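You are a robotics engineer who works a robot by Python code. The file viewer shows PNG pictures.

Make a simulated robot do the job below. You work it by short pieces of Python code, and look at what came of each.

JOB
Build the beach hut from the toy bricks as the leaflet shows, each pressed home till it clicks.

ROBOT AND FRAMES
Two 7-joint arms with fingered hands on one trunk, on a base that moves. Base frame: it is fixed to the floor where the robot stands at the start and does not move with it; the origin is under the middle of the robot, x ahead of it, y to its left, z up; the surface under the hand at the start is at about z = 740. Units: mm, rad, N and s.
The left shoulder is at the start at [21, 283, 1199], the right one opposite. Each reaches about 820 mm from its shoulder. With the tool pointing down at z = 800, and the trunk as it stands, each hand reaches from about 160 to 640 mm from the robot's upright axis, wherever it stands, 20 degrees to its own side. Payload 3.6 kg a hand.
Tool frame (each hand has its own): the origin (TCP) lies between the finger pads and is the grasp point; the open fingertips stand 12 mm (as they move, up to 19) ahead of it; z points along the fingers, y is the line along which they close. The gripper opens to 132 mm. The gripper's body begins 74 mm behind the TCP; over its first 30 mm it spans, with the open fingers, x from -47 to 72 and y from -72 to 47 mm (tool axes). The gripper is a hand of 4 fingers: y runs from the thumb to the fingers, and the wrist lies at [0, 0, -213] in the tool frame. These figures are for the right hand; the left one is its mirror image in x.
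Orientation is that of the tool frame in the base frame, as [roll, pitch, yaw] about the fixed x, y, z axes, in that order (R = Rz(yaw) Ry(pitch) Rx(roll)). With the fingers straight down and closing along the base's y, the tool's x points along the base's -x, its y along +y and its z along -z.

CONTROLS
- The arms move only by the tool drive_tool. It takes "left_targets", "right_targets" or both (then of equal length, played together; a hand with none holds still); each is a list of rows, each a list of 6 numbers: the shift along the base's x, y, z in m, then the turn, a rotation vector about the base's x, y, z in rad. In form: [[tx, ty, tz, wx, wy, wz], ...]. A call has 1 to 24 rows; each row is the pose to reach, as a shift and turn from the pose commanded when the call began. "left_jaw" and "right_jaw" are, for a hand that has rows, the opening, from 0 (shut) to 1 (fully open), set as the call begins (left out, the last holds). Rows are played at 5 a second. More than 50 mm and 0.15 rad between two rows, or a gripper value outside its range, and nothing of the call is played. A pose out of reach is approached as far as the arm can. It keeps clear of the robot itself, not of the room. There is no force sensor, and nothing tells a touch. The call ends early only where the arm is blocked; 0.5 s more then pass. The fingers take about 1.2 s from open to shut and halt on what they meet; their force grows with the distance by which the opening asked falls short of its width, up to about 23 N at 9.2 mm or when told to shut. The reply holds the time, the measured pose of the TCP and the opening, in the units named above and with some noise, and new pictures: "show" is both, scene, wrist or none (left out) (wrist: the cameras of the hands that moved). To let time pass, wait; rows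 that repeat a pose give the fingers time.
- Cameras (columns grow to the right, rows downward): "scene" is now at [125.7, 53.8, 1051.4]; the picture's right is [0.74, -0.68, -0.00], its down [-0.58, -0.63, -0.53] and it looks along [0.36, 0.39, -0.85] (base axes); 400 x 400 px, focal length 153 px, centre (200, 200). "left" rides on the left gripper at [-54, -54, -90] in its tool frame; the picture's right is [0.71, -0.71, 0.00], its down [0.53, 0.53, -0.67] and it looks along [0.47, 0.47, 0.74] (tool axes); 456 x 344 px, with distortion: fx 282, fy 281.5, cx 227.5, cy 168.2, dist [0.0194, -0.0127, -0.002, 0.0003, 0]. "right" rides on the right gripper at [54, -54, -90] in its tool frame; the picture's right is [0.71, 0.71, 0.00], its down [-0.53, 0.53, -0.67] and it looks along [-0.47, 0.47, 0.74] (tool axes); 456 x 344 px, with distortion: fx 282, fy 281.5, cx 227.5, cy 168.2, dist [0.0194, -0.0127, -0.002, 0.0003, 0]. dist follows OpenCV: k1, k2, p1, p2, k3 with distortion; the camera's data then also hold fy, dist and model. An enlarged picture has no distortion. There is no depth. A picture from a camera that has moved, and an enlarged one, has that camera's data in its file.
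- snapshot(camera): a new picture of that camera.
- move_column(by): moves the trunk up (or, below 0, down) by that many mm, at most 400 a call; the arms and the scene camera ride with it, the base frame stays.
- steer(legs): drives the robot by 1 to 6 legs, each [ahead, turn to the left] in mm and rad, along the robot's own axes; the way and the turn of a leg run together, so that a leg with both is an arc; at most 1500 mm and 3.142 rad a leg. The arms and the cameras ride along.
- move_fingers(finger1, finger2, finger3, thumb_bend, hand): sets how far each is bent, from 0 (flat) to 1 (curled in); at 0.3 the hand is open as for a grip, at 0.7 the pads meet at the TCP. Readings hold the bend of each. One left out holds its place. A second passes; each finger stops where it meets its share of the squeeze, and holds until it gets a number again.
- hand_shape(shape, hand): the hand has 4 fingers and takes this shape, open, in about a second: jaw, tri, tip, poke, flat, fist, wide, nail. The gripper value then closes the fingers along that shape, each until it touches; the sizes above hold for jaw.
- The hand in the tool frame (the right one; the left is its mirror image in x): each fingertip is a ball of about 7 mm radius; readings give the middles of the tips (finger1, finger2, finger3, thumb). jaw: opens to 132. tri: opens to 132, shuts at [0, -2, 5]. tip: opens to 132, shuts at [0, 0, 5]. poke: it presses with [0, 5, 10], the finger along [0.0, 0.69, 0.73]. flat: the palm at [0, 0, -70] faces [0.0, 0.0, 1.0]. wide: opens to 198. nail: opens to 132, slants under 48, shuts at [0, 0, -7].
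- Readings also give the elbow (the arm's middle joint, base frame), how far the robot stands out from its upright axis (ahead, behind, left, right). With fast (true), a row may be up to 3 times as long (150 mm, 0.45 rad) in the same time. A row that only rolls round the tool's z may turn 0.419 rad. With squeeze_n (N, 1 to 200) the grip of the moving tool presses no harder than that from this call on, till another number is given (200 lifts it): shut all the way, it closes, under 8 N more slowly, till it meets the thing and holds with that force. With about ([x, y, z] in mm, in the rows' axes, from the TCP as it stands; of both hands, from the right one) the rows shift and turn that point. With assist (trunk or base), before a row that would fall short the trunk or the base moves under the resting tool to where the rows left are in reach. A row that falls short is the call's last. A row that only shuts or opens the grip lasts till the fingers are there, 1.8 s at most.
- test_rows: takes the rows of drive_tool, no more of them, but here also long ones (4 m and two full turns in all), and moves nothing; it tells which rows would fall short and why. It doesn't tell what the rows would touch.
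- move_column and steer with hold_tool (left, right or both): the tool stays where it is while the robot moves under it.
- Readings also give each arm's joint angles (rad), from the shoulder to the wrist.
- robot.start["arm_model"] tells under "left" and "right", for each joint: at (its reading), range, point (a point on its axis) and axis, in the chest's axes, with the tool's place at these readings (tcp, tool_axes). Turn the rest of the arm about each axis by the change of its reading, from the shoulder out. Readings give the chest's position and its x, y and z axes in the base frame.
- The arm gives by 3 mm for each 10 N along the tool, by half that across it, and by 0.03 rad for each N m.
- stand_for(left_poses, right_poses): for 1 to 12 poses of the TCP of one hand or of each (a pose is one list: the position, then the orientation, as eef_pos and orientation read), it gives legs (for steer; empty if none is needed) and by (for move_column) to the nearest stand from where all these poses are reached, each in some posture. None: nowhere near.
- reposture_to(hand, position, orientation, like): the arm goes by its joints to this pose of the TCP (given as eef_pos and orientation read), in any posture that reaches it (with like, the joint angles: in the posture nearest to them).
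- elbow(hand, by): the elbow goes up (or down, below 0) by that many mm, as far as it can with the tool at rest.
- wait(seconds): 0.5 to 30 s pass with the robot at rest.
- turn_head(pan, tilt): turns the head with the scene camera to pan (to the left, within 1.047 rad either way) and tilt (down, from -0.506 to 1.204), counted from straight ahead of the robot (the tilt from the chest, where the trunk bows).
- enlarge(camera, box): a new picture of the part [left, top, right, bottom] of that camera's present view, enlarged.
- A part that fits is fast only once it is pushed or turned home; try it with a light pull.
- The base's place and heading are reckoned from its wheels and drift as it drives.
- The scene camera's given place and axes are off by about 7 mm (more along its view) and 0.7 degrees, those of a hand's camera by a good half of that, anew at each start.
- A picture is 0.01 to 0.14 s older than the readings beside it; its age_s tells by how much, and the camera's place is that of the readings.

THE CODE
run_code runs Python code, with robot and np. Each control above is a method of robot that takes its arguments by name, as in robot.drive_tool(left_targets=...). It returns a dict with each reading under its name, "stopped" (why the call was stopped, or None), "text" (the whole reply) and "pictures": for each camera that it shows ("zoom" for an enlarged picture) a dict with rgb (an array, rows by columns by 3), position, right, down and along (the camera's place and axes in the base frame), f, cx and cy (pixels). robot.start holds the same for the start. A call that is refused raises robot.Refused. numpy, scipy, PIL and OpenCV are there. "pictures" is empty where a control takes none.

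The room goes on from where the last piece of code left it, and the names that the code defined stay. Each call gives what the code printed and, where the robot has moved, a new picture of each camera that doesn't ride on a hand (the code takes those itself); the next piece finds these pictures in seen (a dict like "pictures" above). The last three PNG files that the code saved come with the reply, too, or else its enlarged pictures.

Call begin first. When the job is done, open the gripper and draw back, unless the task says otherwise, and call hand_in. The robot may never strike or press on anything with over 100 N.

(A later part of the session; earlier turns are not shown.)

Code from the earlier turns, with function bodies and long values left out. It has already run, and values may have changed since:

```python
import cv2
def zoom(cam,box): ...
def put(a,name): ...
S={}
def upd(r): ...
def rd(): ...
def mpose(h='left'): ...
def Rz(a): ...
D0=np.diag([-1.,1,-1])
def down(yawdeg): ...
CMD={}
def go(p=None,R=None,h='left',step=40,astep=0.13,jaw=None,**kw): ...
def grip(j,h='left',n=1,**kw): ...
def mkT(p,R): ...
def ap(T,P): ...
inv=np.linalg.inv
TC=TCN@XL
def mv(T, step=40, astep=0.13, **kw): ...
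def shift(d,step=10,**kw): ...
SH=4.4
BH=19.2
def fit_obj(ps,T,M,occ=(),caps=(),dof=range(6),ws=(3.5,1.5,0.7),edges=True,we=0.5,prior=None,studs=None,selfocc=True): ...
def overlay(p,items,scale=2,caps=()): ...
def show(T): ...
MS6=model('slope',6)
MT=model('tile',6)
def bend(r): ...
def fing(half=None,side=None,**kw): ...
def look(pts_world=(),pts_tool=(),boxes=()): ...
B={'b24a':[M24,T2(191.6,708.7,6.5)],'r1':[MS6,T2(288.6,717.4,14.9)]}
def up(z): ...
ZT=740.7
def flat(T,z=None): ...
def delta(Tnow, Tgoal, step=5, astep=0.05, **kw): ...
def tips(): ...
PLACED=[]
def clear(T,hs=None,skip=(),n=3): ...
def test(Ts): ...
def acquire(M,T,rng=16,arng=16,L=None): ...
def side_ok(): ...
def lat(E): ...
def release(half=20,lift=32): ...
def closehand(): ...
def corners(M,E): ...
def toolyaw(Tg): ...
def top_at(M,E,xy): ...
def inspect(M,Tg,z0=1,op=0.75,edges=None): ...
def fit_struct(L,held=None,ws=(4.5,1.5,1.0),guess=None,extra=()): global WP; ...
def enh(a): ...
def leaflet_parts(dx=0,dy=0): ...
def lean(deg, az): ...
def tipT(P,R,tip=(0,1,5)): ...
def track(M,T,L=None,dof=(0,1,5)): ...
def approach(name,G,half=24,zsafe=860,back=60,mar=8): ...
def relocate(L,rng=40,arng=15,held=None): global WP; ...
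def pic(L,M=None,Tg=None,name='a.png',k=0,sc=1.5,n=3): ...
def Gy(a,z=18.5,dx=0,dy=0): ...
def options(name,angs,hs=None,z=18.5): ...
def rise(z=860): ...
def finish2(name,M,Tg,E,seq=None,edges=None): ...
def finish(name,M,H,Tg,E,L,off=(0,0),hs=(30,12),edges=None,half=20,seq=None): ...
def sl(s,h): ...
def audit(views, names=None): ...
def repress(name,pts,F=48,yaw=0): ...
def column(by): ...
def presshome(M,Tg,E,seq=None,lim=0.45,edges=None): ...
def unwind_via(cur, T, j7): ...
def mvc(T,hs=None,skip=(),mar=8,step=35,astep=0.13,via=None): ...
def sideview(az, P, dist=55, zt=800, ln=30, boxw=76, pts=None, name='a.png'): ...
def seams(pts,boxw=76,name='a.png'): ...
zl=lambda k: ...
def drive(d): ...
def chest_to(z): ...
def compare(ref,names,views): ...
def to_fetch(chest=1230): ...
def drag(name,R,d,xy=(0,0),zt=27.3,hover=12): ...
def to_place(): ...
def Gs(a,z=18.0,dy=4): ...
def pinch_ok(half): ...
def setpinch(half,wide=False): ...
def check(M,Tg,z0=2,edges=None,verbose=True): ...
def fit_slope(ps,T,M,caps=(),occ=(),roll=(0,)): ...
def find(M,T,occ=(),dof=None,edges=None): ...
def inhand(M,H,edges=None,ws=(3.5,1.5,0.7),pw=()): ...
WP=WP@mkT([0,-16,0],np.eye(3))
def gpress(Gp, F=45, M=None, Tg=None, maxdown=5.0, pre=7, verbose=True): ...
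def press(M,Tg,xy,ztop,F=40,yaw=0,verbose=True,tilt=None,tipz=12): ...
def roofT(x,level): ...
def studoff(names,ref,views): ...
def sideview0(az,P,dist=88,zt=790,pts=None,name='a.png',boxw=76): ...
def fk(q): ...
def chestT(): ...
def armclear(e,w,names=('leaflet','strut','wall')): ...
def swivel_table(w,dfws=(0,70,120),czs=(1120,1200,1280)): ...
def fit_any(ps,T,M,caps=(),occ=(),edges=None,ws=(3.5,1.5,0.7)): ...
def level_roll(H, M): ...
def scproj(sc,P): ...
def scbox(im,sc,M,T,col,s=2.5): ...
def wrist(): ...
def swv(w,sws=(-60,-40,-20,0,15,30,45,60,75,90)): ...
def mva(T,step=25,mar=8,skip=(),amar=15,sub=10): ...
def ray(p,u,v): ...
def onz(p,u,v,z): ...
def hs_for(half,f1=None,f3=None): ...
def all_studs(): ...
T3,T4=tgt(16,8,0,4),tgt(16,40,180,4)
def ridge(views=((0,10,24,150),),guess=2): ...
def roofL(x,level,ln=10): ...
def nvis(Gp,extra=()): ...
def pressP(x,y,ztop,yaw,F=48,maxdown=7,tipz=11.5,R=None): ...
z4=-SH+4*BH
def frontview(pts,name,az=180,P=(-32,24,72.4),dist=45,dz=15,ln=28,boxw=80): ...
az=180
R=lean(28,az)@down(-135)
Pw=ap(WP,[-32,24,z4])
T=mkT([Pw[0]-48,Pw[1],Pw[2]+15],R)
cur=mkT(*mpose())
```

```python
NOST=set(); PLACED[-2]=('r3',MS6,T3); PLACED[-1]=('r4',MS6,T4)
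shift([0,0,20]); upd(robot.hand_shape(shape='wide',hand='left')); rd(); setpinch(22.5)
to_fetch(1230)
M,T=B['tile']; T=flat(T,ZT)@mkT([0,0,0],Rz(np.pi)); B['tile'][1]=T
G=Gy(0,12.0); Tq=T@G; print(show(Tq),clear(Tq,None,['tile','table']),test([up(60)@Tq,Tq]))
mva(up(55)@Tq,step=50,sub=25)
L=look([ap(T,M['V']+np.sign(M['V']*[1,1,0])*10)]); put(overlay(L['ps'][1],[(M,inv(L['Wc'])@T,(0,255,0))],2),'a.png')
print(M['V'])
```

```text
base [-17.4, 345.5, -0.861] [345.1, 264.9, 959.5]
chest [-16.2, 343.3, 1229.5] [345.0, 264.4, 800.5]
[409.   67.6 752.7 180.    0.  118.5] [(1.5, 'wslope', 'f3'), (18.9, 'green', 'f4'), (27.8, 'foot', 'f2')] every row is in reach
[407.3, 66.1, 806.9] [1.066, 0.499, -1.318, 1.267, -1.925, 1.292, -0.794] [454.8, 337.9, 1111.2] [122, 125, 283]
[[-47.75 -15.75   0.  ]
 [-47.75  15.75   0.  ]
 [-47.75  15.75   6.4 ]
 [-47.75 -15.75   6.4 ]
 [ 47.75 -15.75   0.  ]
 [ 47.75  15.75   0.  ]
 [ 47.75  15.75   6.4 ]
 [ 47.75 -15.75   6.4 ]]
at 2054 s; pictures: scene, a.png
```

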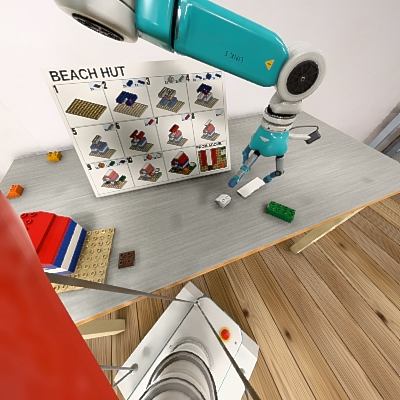

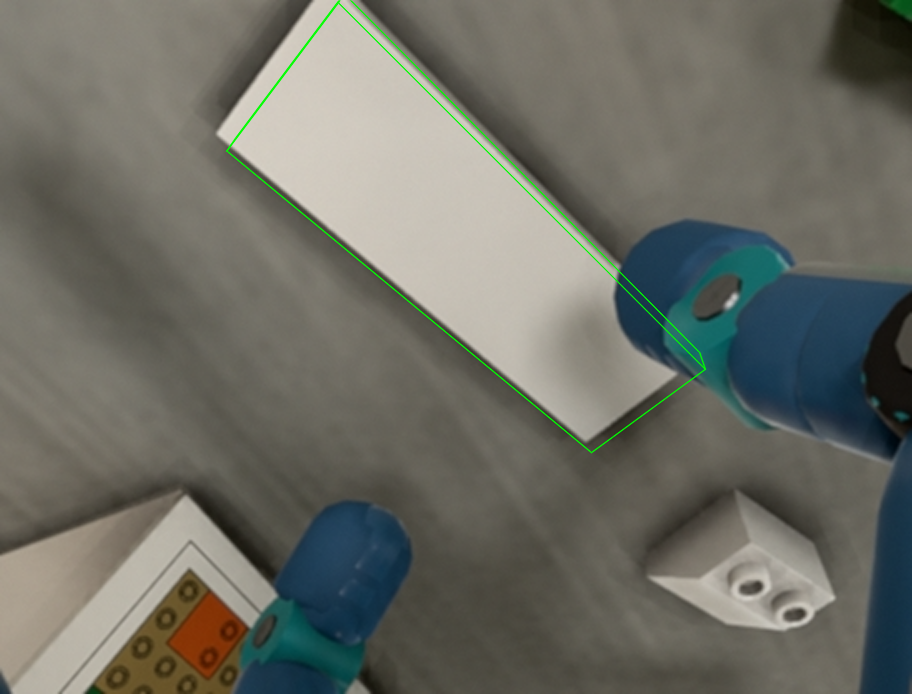

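```python
def findtile(T,ws=(5,2.5,1.0,0.6),dof=(0,1,2,5)):
    L=look([ap(T,MT['V']+np.sign(MT['V']*[1,1,0])*6)])
    Tc,i=fit_obj(L['ps'],inv(L['Wc'])@flat(T),MT,caps=L['caps'],edges=True,dof=[0,1,5],ws=ws[:2])
    Tc,i=fit_obj(L['ps'],Tc,MT,caps=L['caps'],edges=True,dof=list(dof),ws=ws[2:])
    L['Tc']=Tc; return L['Wc']@Tc,i,L
fing(finger3=bend(66)); rd(); print(tips())
T,i,L=findtile(T); print(show(T),i)
put(overlay(L['ps'][1],[(M,L['Tc'],(0,255,0))],2),'a.png')
Tw,iw,Lw=acquire(B['wslope'][0],B['wslope'][1]); 
put(overlay(Lw['ps'][1],[(B['wslope'][0],Lw['Tc'],(0,255,0))],2),'b.png')
print(clear(flat(T,ZT)@G,None,['tile','table']))
```

```text
[[-102.4, -0.1, -14.8], [0.5, 29.9, 5.3], [84.1, -0.7, -0.3], [-0.4, -29.9, 5.5]]
[409.2   64.35 741.07   0.     0.   -61.59] {'nr': 0, 'er': None, 'ne': 207, 'ee': 0.075}
acquire score 1.8/2 shift [-2.  2.] -1 [373.08 165.21 740.7    0.     0.   125.61] {'nr': 2, 'er': 0.072, 'ne': 0, 'ee': None}
[(9.3, 'wslope', 'f3'), (19.1, 'green', 'f4'), (27.9, 'foot', 'f2')]
at 2057 s; pictures: scene, a.png, b.png
```

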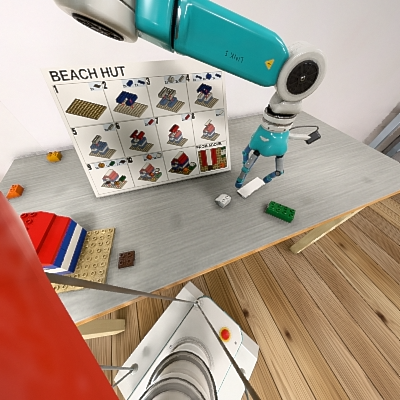

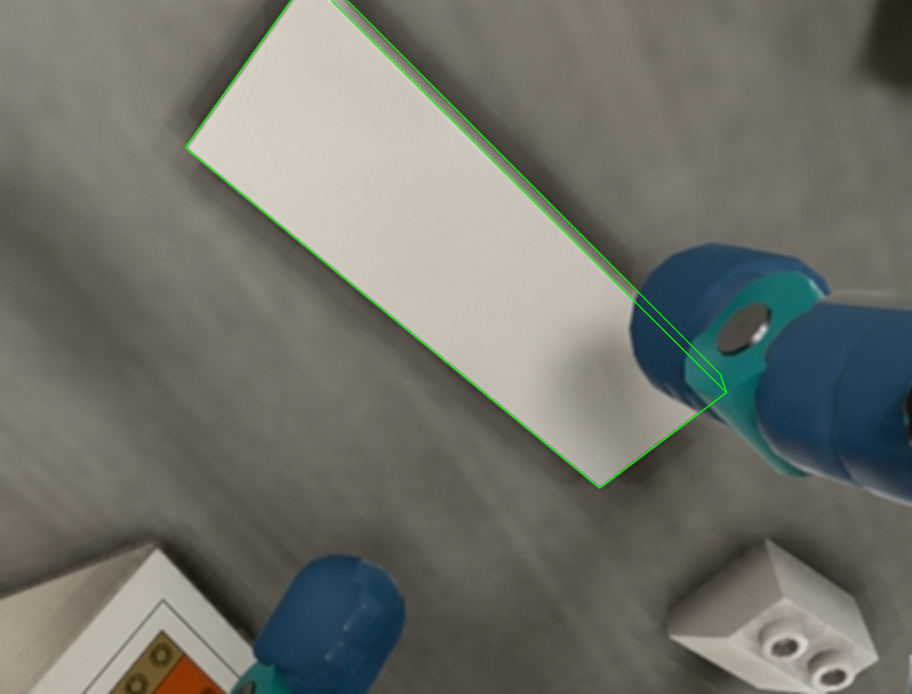

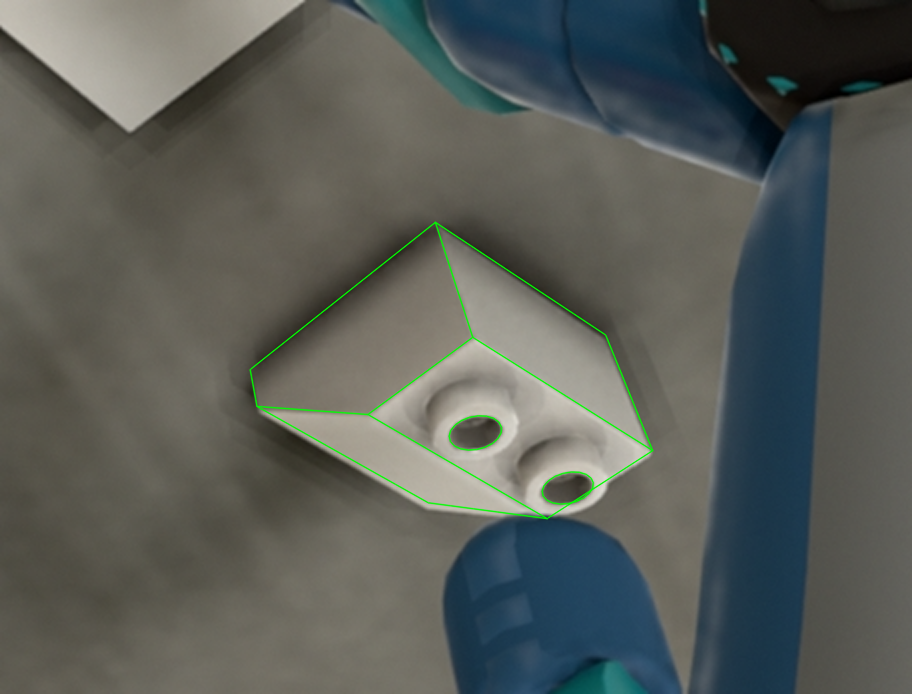

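```python
B['wslope'][1]=flat(Tw,ZT); B['tile'][1]=flat(T,ZT)
fing(finger3=bend(66)); rd(); print(tips())
print(clear(flat(T,ZT)@G,None,['tile','table']))
mv(up(18)@flat(T)@G,step=12)
T,i,L=findtile(T); print(show(T),i)
delta(L['Tt'],up(4)@flat(T)@G)
T,i,L=findtile(T); print(show(T),i, show(inv(flat(T))@L['Tt']))
print(np.round(ap(inv(flat(T))@L['Tt'],np.array(S['left_fingertips'])),1).tolist())
put(overlay(L['ps'][0],[(M,L['Tc'],(0,255,0))],2),'a.png')
```

```text
[[-101.3, -0.4, -16.8], [0.5, 29.9, 5.3], [66.8, 0.0, 5.1], [-0.4, -29.9, 5.5]]
[(9.5, 'wslope', 'f3'), (19.1, 'green', 'f4'), (27.9, 'foot', 'f2')]
[409.62  64.42 740.83   0.     0.   -61.52] {'nr': 0, 'er': None, 'ne': 252, 'ee': 0.069}
[409.75  63.86 741.3    0.     0.   -61.5 ] {'nr': 0, 'er': None, 'ne': 278, 'ee': 0.07} [  1.2    1.66  16.24 179.79   0.06 179.68]
[[102.5, 0.6, 33.1], [0.9, 31.6, 11.1], [-65.6, 2.0, 11.1], [1.4, -28.2, 10.6]]
at 2062 s; pictures: scene, a.png
```

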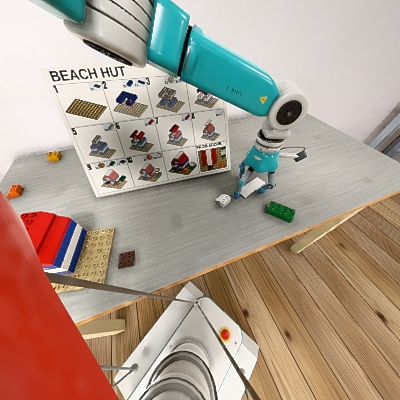

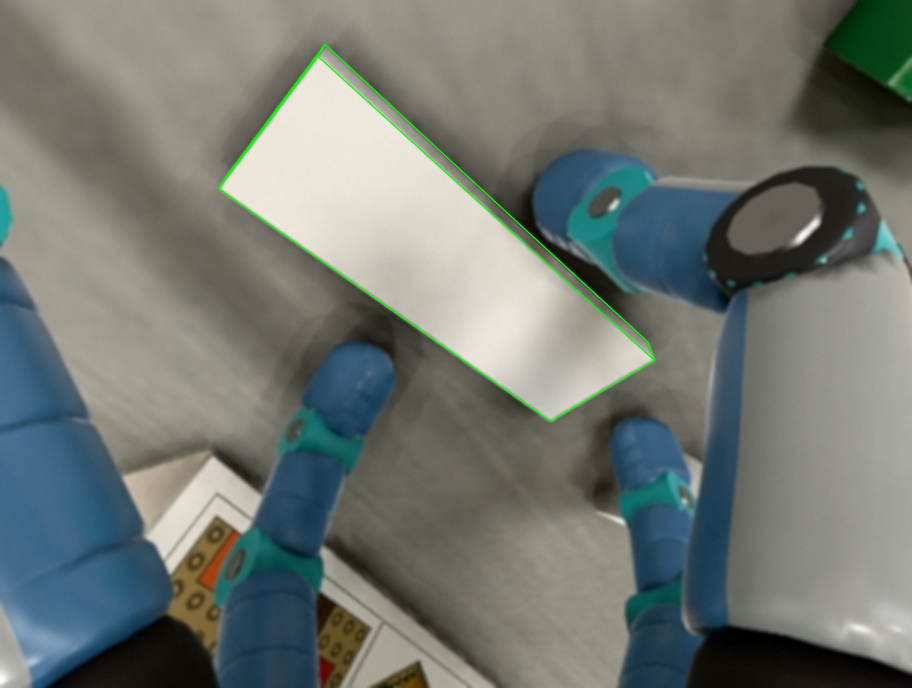

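```python
delta(L['Tt'],up(-0.8)@flat(T)@G,step=3)
T,i,L=findtile(T); print(show(T),i, show(inv(flat(T))@L['Tt']))
print(np.round(ap(inv(flat(T))@L['Tt'],np.array(S['left_fingertips'])),1).tolist())
fing(half=12); rd(); print(tips())
T,i,L=findtile(T); print(show(T),i, show(inv(flat(T))@L['Tt'])); H=inv(L['Tt'])@T
put(overlay(L['ps'][0],[(M,L['Tc'],(0,255,0))],2),'b.png')
shift([0,0,7],step=2)
def tile_inhand(H,ws=(3.0,1.6,1.0,0.6)):
    L=look(pts_tool=[ap(H,MT['V']+np.sign(MT['V']*[1,1,0])*4)])
    Tc,i=fit_obj(L['ps'],inv(TC)@H,MT,caps=L['caps'],ws=ws,prior=[.01,.01,.01,1,1,0.5]); L['Tc']=Tc
    return TC@Tc,i,L
H,i,L=tile_inhand(H); print(show(inv(H)),i,tips())
put(overlay(L['ps'][0],[(M,L['Tc'],(0,255,0))],2),'a.png')
```

```text
[408.88  64.22 741.02   0.     0.   -61.57] {'nr': 0, 'er': None, 'ne': 284, 'ee': 0.069} [   0.09    0.2    12.22 -179.78   -0.26 -179.81]
[[101.5, 0.2, 28.6], [-0.5, 30.1, 6.8], [-66.7, -0.0, 7.4], [0.6, -29.7, 6.8]]
[[-101.3, -0.4, -16.8], [-0.1, 26.0, 6.6], [66.8, 0.0, 5.1], [0.3, -19.5, 4.5]]
[410.93  65.41 740.97   0.     0.   -61.44] {'nr': 0, 'er': None, 'ne': 232, 'ee': 0.064} [   0.05   -1.66   13.23  179.85   -0.28 -179.8 ]
[  -0.11   -1.91   18.96 -178.84    0.11  179.69] {'nr': 0, 'er': None, 'ne': 225, 'ee': 0.014} [[-101.3, -0.4, -16.8], [0.6, 21.8, 6.2], [66.8, 0.0, 5.1], [0.3, -19.5, 4.5]]
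at 2067 s; pictures: scene, b.png, a.png
```

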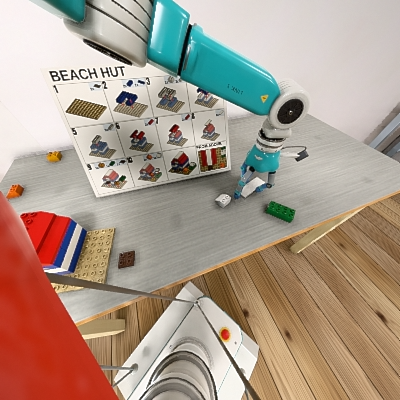

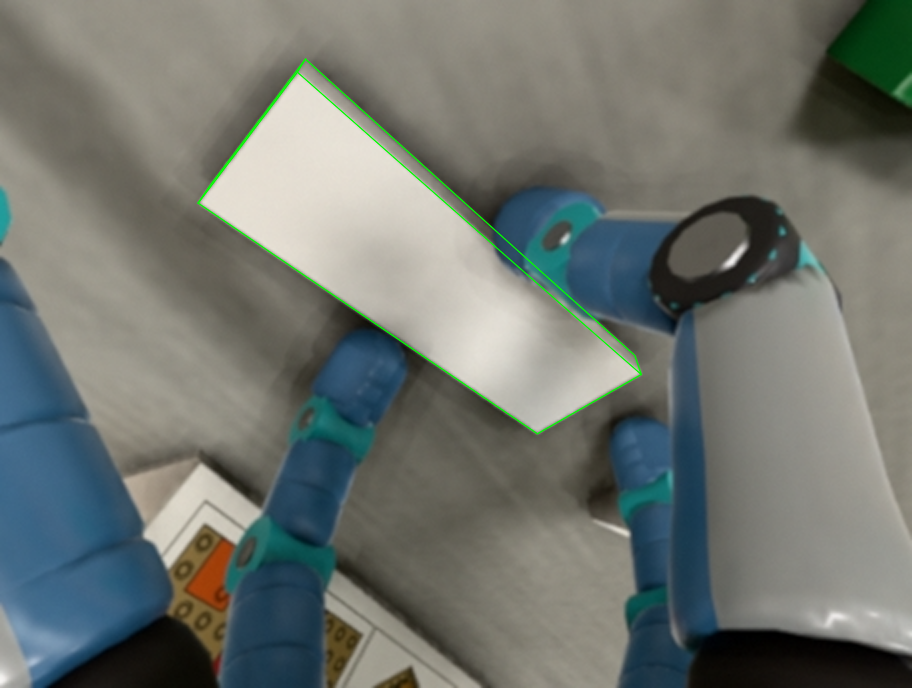

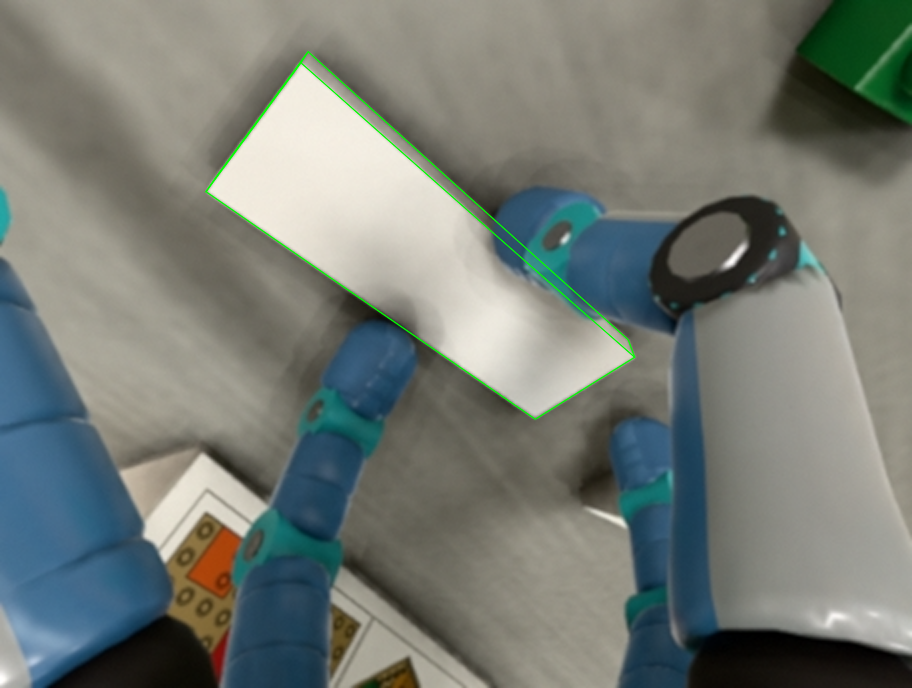

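```python
setpinch(19); print(tips())
T,i,L=findtile(mkT(*mpose())@H); print(show(T),i)
delta(L['Tt'],up(3)@flat(T)@G,step=3)
T,i,L=findtile(T); delta(L['Tt'],up(0.9)@flat(T)@G,step=3)
T,i,L=findtile(T); print(show(inv(flat(T))@L['Tt']),np.round(ap(inv(flat(T))@L['Tt'],np.array(S['left_fingertips'])),1).tolist())
fing(half=11); rd(); print(tips())
T,i,L=findtile(T); print(show(T),i, show(inv(flat(T))@L['Tt'])); H=inv(L['Tt'])@T
shift([0,0,7],step=2)
H,i,L=tile_inhand(H); print(show(inv(H)),i,tips())
put(overlay(L['ps'][0],[(M,L['Tc'],(0,255,0))],2),'a.png')
```

```text
[[-101.3, -0.4, -16.8], [-0.3, 25.7, 5.0], [66.8, 0.0, 5.1], [0.0, -26.0, 5.1]]
[410.24  64.63 740.83  -0.     0.   -61.13] {'nr': 0, 'er': None, 'ne': 270, 'ee': 0.07}
[  -0.25    0.77   13.4   179.89   -0.07 -179.69] [[101.1, 0.9, 30.1], [-0.1, 26.5, 8.5], [-67.1, 0.4, 8.4], [-0.1, -25.2, 8.3]]
[[-103.0, 0.3, -17.1], [0.7, 22.9, 6.3], [66.8, 0.0, 5.1], [0.2, -22.3, 7.0]]
[412.51  66.92 743.05   0.     0.   -61.53] {'nr': 0, 'er': None, 'ne': 136, 'ee': 0.236} [   0.22   -2.38   11.09  179.82   -0.13 -179.29]
[   0.13    1.71    8.63 -135.87   -1.39  179.89] {'nr': 0, 'er': None, 'ne': 180, 'ee': 0.073} [[-103.0, 0.3, -17.1], [-0.4, 18.8, 6.2], [66.8, 0.0, 5.1], [-0.2, -18.4, 5.8]]
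at 2076 s; pictures: scene, a.png
```

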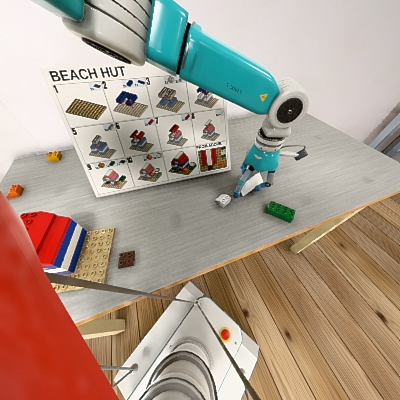

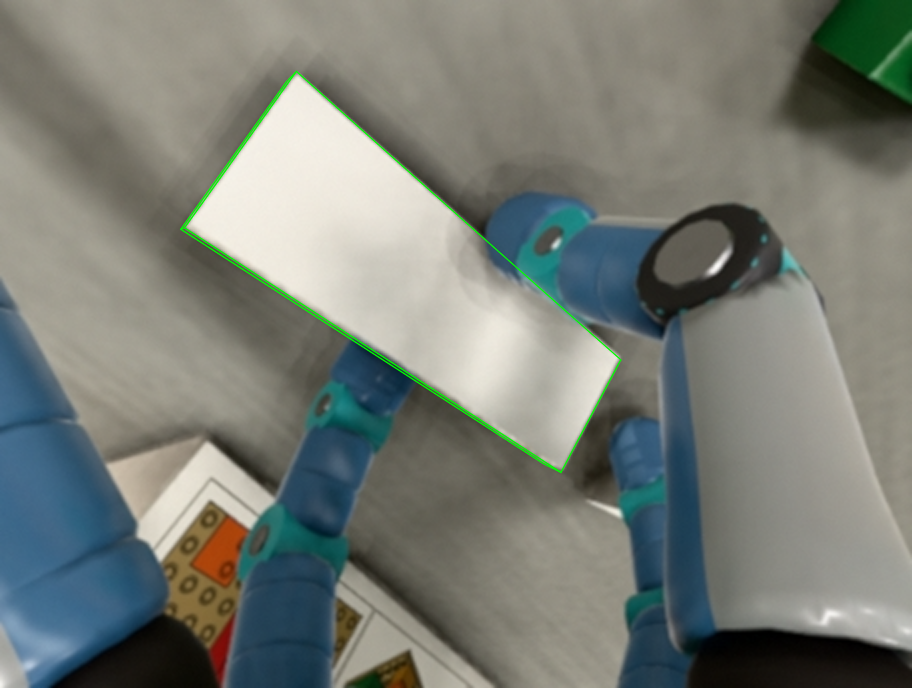

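```python
print(np.round(ap(L['Tt']@H,M['V']),1))
shift([0,0,-5],step=2)
for hf in(14,17,20,23):
    fing(half=hf); rd(); print(tips()[1::2])
shift([0,0,8],step=3)
T,i,L=findtile(flat(T,ZT)); print(show(T),i)
put(overlay(L['ps'][0],[(M,L['Tc'],(0,255,0))],2),'a.png')
```

```text
[[382.3 103.2 741.4]
 [402.  114.3 763.3]
 [398.  112.3 767.9]
 [378.3 101.2 746. ]
 [427.5  19.1 743.2]
 [447.2  30.2 765.1]
 [443.2  28.1 769.7]
 [423.5  17.1 747.8]]
[[-0.6, 21.0, 6.9], [0.4, -21.5, 5.4]]
[[0.0, 23.9, 5.9], [-0.1, -24.7, 6.3]]
[[0.3, 28.2, 6.5], [-0.1, -27.9, 6.5]]
[[-0.4, 29.8, 6.1], [0.7, -30.1, 7.0]]
[418.17  68.53 740.64   0.     0.   -62.66] {'nr': 0, 'er': None, 'ne': 265, 'ee': 0.249}
at 2084 s; pictures: scene, a.png
```

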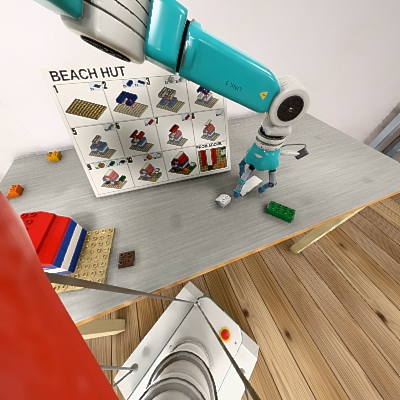

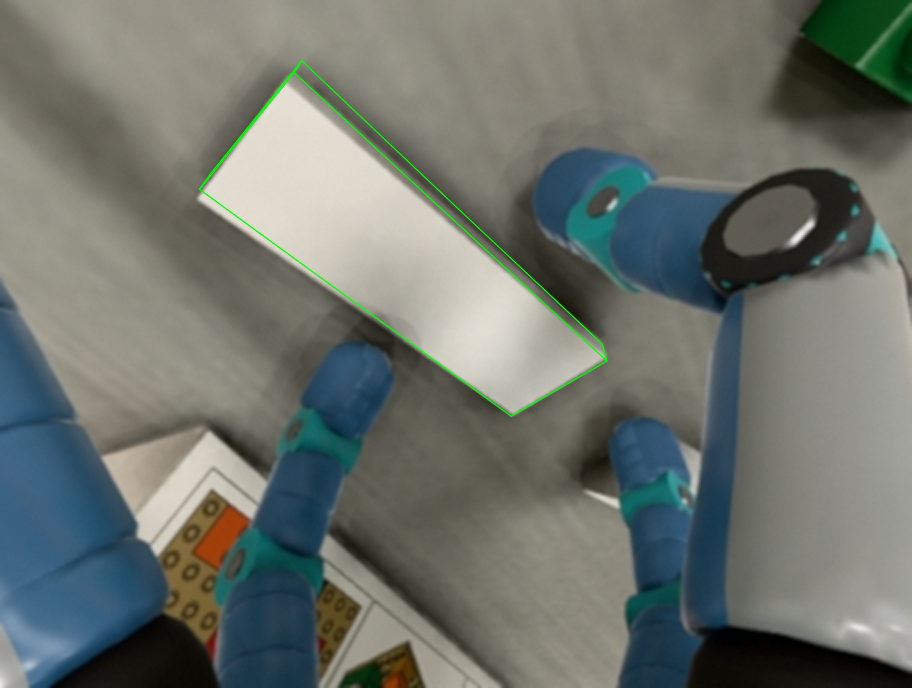

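```python
shift([0,0,12],step=6)
T,i,L=findtile(flat(T,ZT)); T,i,L=findtile(flat(T,ZT)); print(show(T),i); B['tile'][1]=flat(T,ZT)
def setside(r,half=None):
    for k in range(8):
        a=dict(finger1=bend(r),finger3=bend(r))
        fing(half=half,**a); rd(); t=np.array(S['left_fingertips'])
        if abs(t[0,0]+r)<1.5 and abs(t[2,0]-r)<1.5 and abs(t[[0,2],2]-5).max()<1.5 and (half is None or pinch_ok(half)): return True
    raise RuntimeError(('side fingers not settled',tips()))
setside(60,half=27); print(tips())
print(clear(flat(T,ZT)@G,None,['tile','table']))
T,i,L=findtile(T); delta(L['Tt'],up(8)@flat(T)@G,step=5)
T,i,L=findtile(T); delta(L['Tt'],up(3)@flat(T)@G,step=3)
T,i,L=findtile(T); print(show(T),i,show(inv(flat(T))@L['Tt']),np.round(ap(inv(flat(T))@L['Tt'],np.array(S['left_fingertips'])),1).tolist())
put(overlay(L['ps'][0],[(M,L['Tc'],(0,255,0))],2),'a.png')
```

```text
[418.13  69.49 741.15   0.     0.   -60.88] {'nr': 0, 'er': None, 'ne': 284, 'ee': 0.078}
Traceback (most recent call last):
  File "code172", line 10, in <module>
    setside(60,half=27); print(tips())
    ~~~~~~~^^^^^^^^^^^^
  File "code172", line 9, in setside
    raise RuntimeError(('side fingers not settled',tips()))
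RuntimeError: ('side fingers not settled', [[-60.3, 0.4, 4.5], [-1.0, 35.0, 6.1], [61.5, -0.4, 4.4], [0.8, -35.0, 5.1]])
at 2097 s; pictures: scene, 3748_zoom.png, 3751_zoom.png
```

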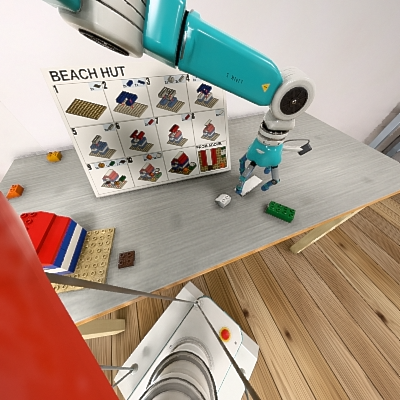

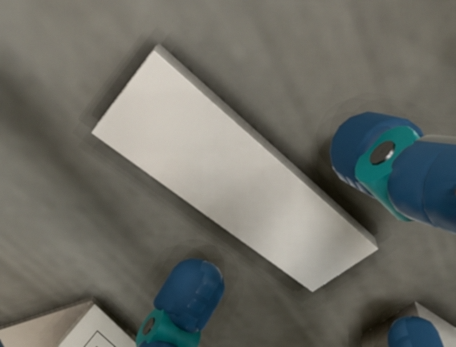

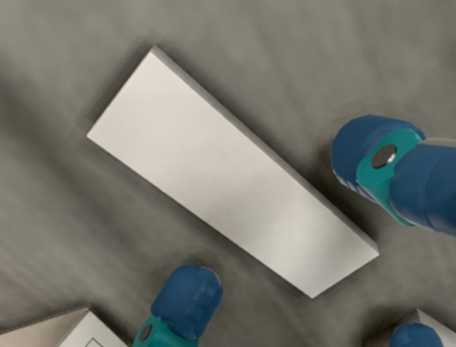

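```python
fing(half=36); rd(); print(tips())
print(clear(flat(T,ZT)@G,None,['tile','table']))
T,i,L=findtile(T); delta(L['Tt'],up(8)@flat(T)@G,step=5)
T,i,L=findtile(T); delta(L['Tt'],up(3)@flat(T)@G,step=3)
T,i,L=findtile(T); print(show(T),i,show(inv(flat(T))@L['Tt']),np.round(ap(inv(flat(T))@L['Tt'],np.array(S['left_fingertips'])),1).tolist())
put(overlay(L['ps'][0],[(M,L['Tc'],(0,255,0))],2),'a.png')
```

```text
[[-60.3, 0.4, 4.5], [-0.5, 43.5, 5.0], [61.5, -0.4, 4.4], [0.2, -42.8, 4.2]]
[(13.0, 'wslope', 'f3'), (17.3, 'foot', 'f2'), (22.6, 'green', 'f4')]
[418.79  69.49 740.97   0.     0.   -60.89] {'nr': 0, 'er': None, 'ne': 284, 'ee': 0.071} [   0.54    0.25   15.93 -179.81    0.17  179.59] [[60.9, 0.2, 11.6], [1.4, 43.7, 10.8], [-60.9, 0.3, 11.3], [0.0, -42.6, 11.9]]
at 2102 s; pictures: scene, a.png
```

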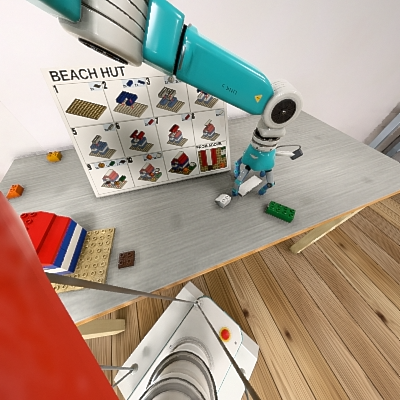

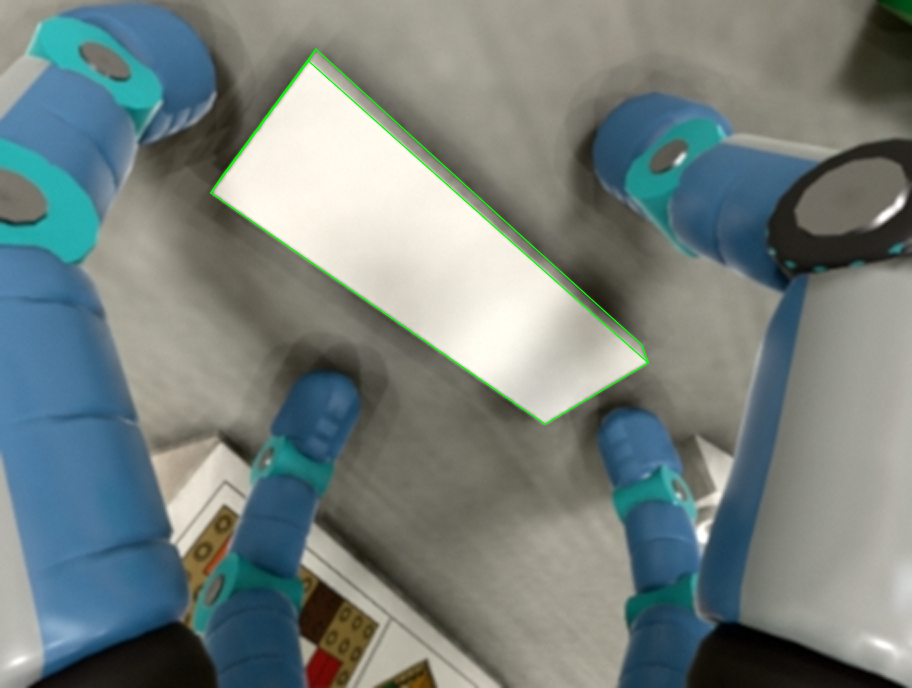

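```python
delta(L['Tt'],up(0.4)@flat(T)@G,step=3)
T,i,L=findtile(T); e=inv(flat(T))@L['Tt']; print(show(e),np.round(ap(e,np.array(S['left_fingertips'])),1).tolist())
if abs(e[2,3]-12.4)>0.45 or abs(e[1,3])>0.8:
    delta(L['Tt'],up(0.4)@flat(T)@G,step=3)
    T,i,L=findtile(T); e=inv(flat(T))@L['Tt']; print(show(e),np.round(ap(e,np.array(S['left_fingertips'])),1).tolist())
fing(finger1=bend(50),finger3=bend(50)); rd(); print(tips())
H,i,L=tile_inhand(inv(e)); print(show(inv(H)),i)
shift([0,0,6],step=2)
H,i,L=tile_inhand(H); print(show(inv(H)),i,tips())
put(overlay(L['ps'][0],[(M,L['Tc'],(0,255,0))],2),'a.png')
```

```text
[  -0.58    0.67   11.96  179.84   -0.19 -179.94] [[59.7, 1.1, 7.3], [-0.4, 44.6, 7.1], [-62.1, 0.2, 7.8], [-0.7, -42.1, 7.6]]
[[-51.7, -0.1, 4.9], [0.3, 41.2, 3.6], [51.8, 0.5, 6.0], [0.2, -42.8, 4.2]]
[  -0.21    0.13   13.08 -178.83    0.2   179.85] {'nr': 0, 'er': None, 'ne': 258, 'ee': 0.045}
[  -1.41    2.11   26.58 -164.14    6.3   177.79] {'nr': 0, 'er': None, 'ne': 264, 'ee': 0.188} [[-51.7, 0.3, 4.6], [-0.1, 43.5, 5.2], [52.1, 0.0, 5.3], [0.2, -42.8, 4.2]]
at 2107 s; pictures: scene, a.png
```

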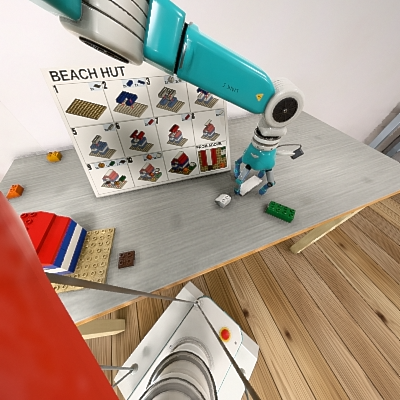

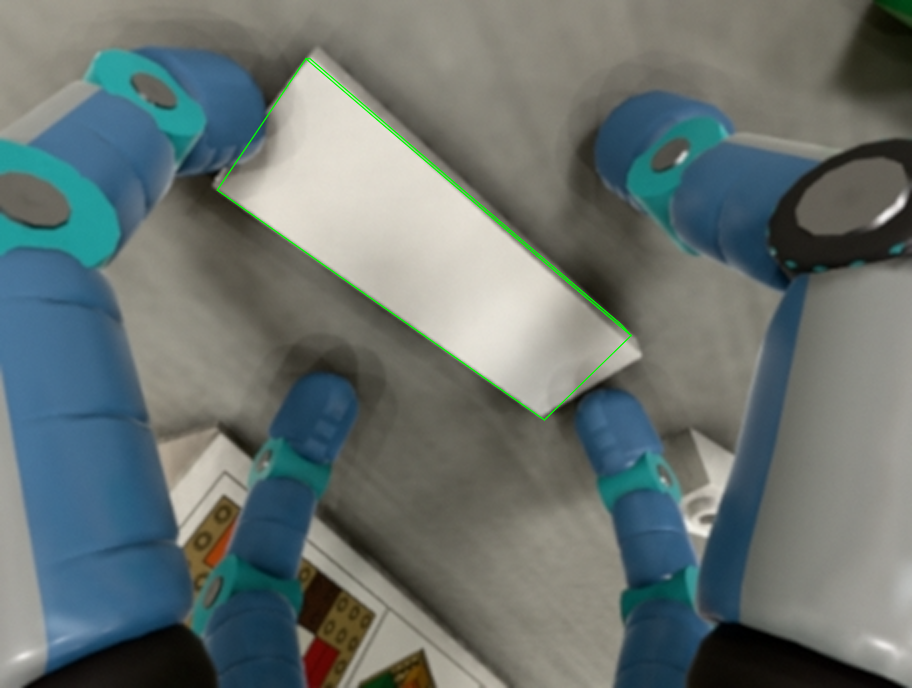

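```python
fing(finger1=bend(58),finger3=bend(58)); rd(); print(tips())
T,i,L=findtile(T); print(show(T),i)
delta(L['Tt'],up(0.8)@flat(T)@G,step=3)
for k in range(3):
    T,i,L=findtile(T); e=inv(flat(T))@L['Tt']; print(show(e),np.round(ap(e,np.array(S['left_fingertips'])),1).tolist())
    if abs(e[2,3]-12.6)<0.45 and abs(e[1,3])<0.7: break
    delta(L['Tt'],up(0.6)@flat(T)@G,step=3)
fing(finger1=bend(45.5),finger3=bend(45.5)); rd(); print(tips())
H,i,L=tile_inhand(inv(e)); print(show(inv(H)),i)
put(overlay(L['ps'][0],[(M,L['Tc'],(0,255,0))],2),'b.png')
shift([0,0,3],step=1.5)
H,i,L=tile_inhand(H); print(show(inv(H)),i,tips())
put(overlay(L['ps'][0],[(M,L['Tc'],(0,255,0))],2),'a.png')
```

```text
[[-57.9, -1.1, 4.9], [-0.1, 43.5, 5.2], [56.6, 0.2, 5.1], [0.1, -43.2, 6.7]]
[418.56  69.34 741.05   0.     0.   -60.8 ] {'nr': 0, 'er': None, 'ne': 284, 'ee': 0.068}
[   0.03   -0.3    12.61  179.94   -0.27 -179.98] [[57.9, -1.4, 7.4], [0.1, 43.2, 7.4], [-56.6, -0.1, 7.8], [-0.1, -43.5, 5.9]]
[[-50.6, 0.0, 5.6], [-0.1, 43.5, 5.2], [50.1, -0.3, 4.6], [0.1, -43.2, 6.7]]
[   0.36   -0.86   15.57 -178.71    0.33  179.74] {'nr': 0, 'er': None, 'ne': 256, 'ee': 0.007}
[   0.17   -1.33   17.71 -178.66    0.44  179.72] {'nr': 0, 'er': None, 'ne': 250, 'ee': 0.005} [[-45.9, 0.1, 4.0], [-0.1, 43.5, 5.2], [47.0, -1.0, 5.5], [0.1, -43.2, 6.7]]
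at 2113 s; pictures: scene, b.png, a.png
```

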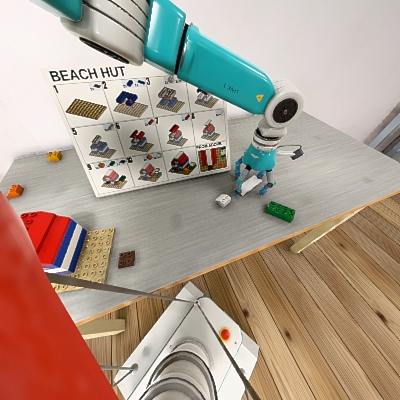

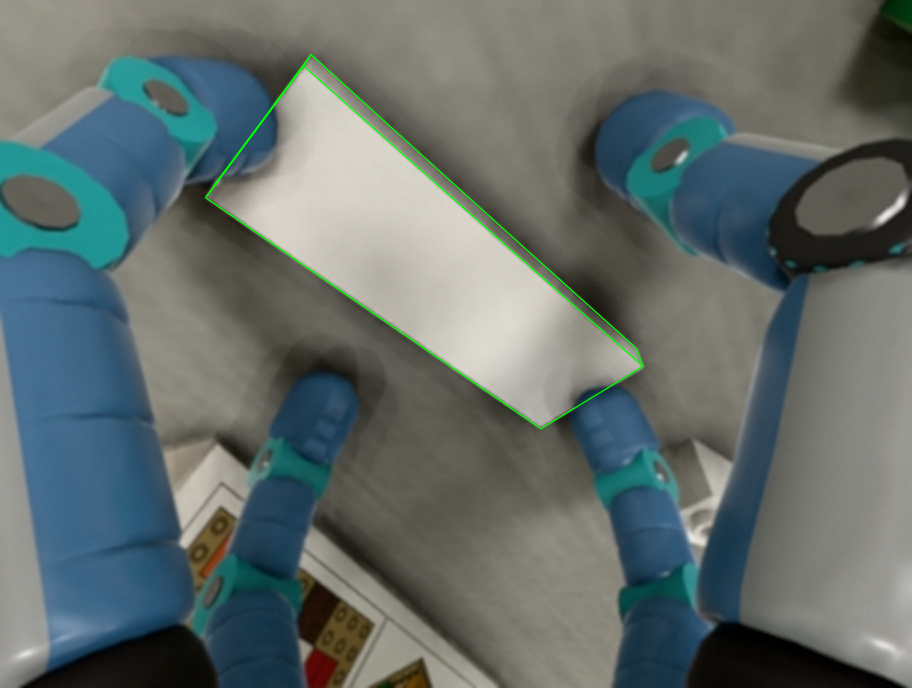

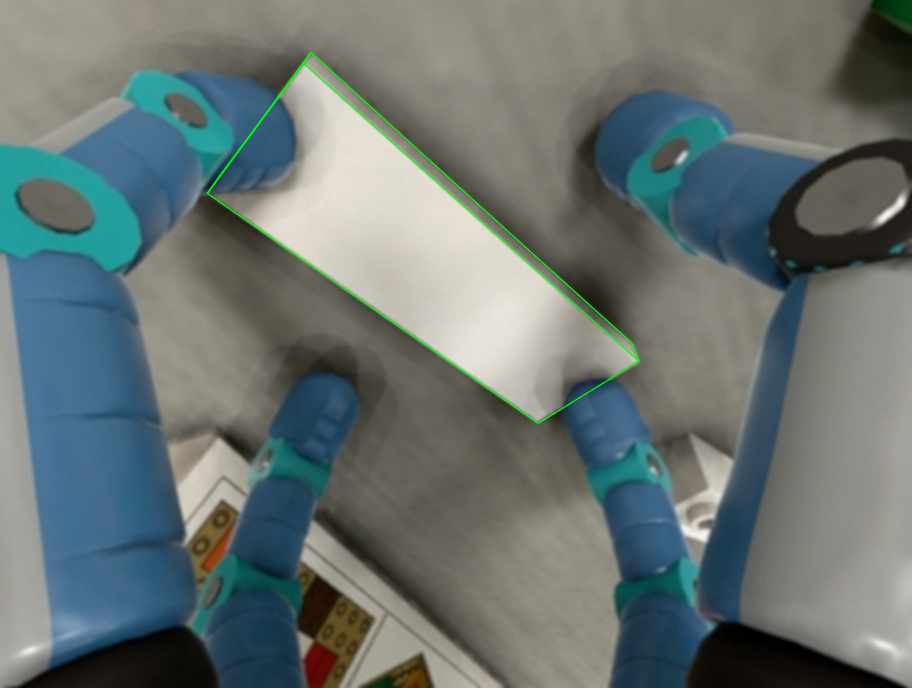

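```python
shift([0,0,16],step=4)
fing(half=37,finger1=bend(44),finger3=bend(44)); rd(); print(tips())
T,i,L=findtile(T); print(show(T),i); B['tile'][1]=flat(T,ZT)
Tst=flat(T)@mkT([0,0,13.3],down(-44))
print(clear(Tst,None,['table']),test([up(18)@Tst,Tst]))
mvc(up(18)@Tst,mar=4)
T,i,L=findtile(T); print(show(T),i); Tst=flat(T)@mkT([0,0,13.3],down(-44))
delta(L['Tt'],up(4)@Tst,step=5)
T,i,L=findtile(T); delta(L['Tt'],flat(T)@mkT([0,0,13.0],down(-44)),step=3)
T,i,L=findtile(T); e=inv(flat(T))@L['Tt']; print(show(e),np.round(ap(e,np.array(S['left_fingertips'])),1).tolist())
put(overlay(L['ps'][0],[(M,L['Tc'],(0,255,0))],2),'b.png')
p0,R0=CMD['left']
go(p0,Rz(np.radians(45))@R0,astep=0.05)
shift([0,0,20],step=4)
T,i,L=findtile(flat(T)@mkT([0,0,0],Rz(np.radians(32))),ws=(7,4,1.5,0.6)); T,i,L=findtile(T); print(show(T),i)
put(overlay(L['ps'][0],[(M,L['Tc'],(0,255,0))],2),'a.png')
```

```text
[[-47.0, 0.1, 4.9], [-0.1, 43.5, 5.2], [46.7, 0.4, 4.6], [0.1, -43.8, 5.2]]
[420.29  71.12 742.25   0.     0.   -63.57] {'nr': 0, 'er': None, 'ne': 142, 'ee': 0.297}
[(8.6, 'tile', 'f2'), (24.8, 'foot', 'f2'), (26.7, 'leaflet', 'f2')] every row is in reach
[420.83  72.14 741.88   0.     0.   -67.09] {'nr': 0, 'er': None, 'ne': 70, 'ee': 0.302}
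[ -2.01   1.17  13.44 179.41   0.   139.03] [[32.7, -28.6, 7.6], [26.6, 34.0, 8.7], [-37.5, 31.4, 6.9], [-30.8, -31.8, 7.8]]
[416.57  68.77 745.36   0.     0.   -38.3 ] {'nr': 0, 'er': None, 'ne': 90, 'ee': 0.249}
at 2128 s; pictures: scene, b.png, a.png
```

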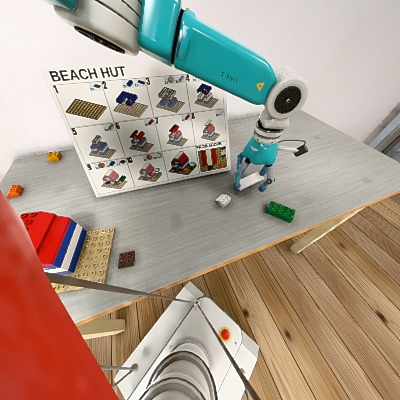

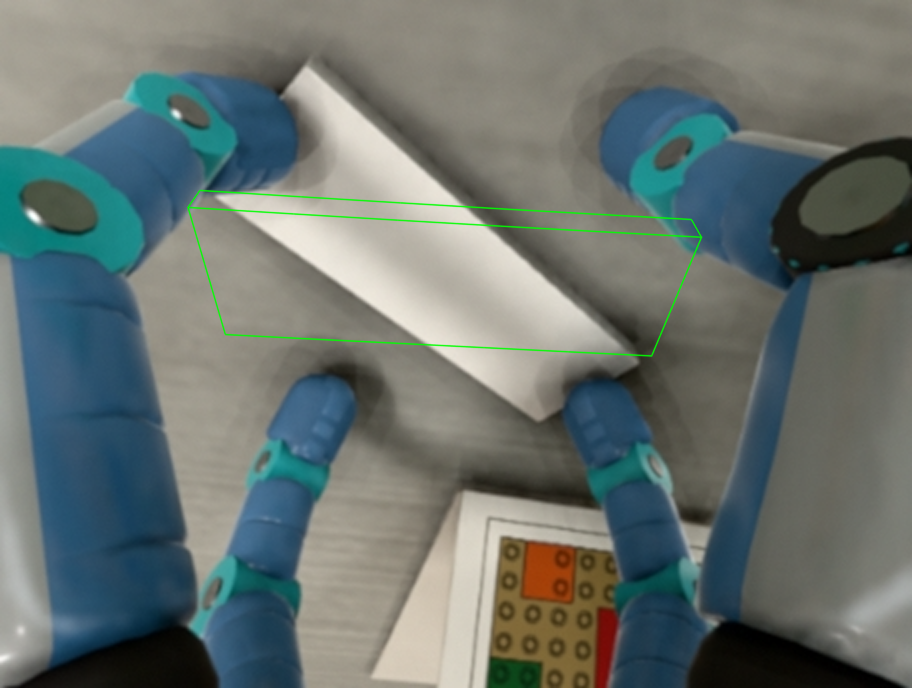

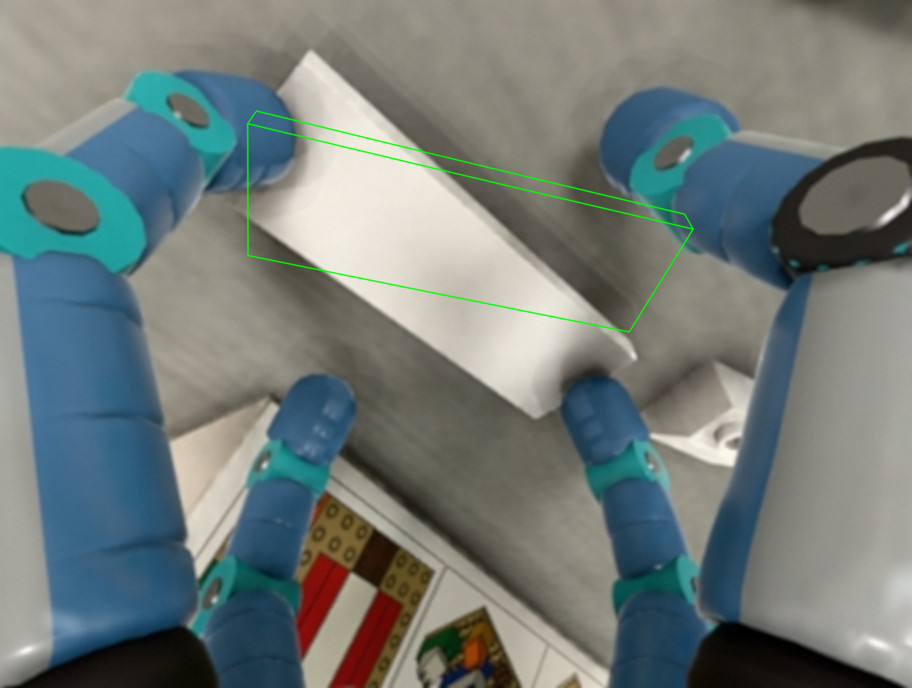

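```python
H,i,L=tile_inhand(inv(mkT([0,-1,17.7],D0))); H,i,L=tile_inhand(H); print(show(inv(H)),i,tips(),S['left_eef_pos'])
put(overlay(L['ps'][0],[(M,L['Tc'],(0,255,0))],2),'a.png')
z1=zoom('left',[255,160,345,228]); z2=zoom('left',[90,15,200,98])
put(np.hstack([cv2.resize(z1['rgb'],(684,516)),cv2.resize(z2['rgb'],(684,516))]),'b.png')
c=np.array(S['left_eef_pos']); sc=robot.snapshot(camera='scene')['pictures']['scene']; uv=scproj(sc,c)[0]
z3=zoom('scene',[int(uv[0]-33),int(uv[1]-33),int(uv[0]+33),int(uv[1]+33)]); put(cv2.resize(z3['rgb'],None,fx=2,fy=2,interpolation=cv2.INTER_CUBIC),'c.png')
```

```text
[  -0.23    2.89   20.94 -163.82    0.1  -179.93] {'nr': 0, 'er': None, 'ne': 166, 'ee': 0.005} [[-47.1, 0.3, 4.8], [-0.1, 43.5, 5.2], [46.7, -0.1, 5.6], [0.1, -43.8, 5.2]] [419.2, 69.7, 775.2]
at 2129 s; pictures: scene, a.png, b.png, c.png
```

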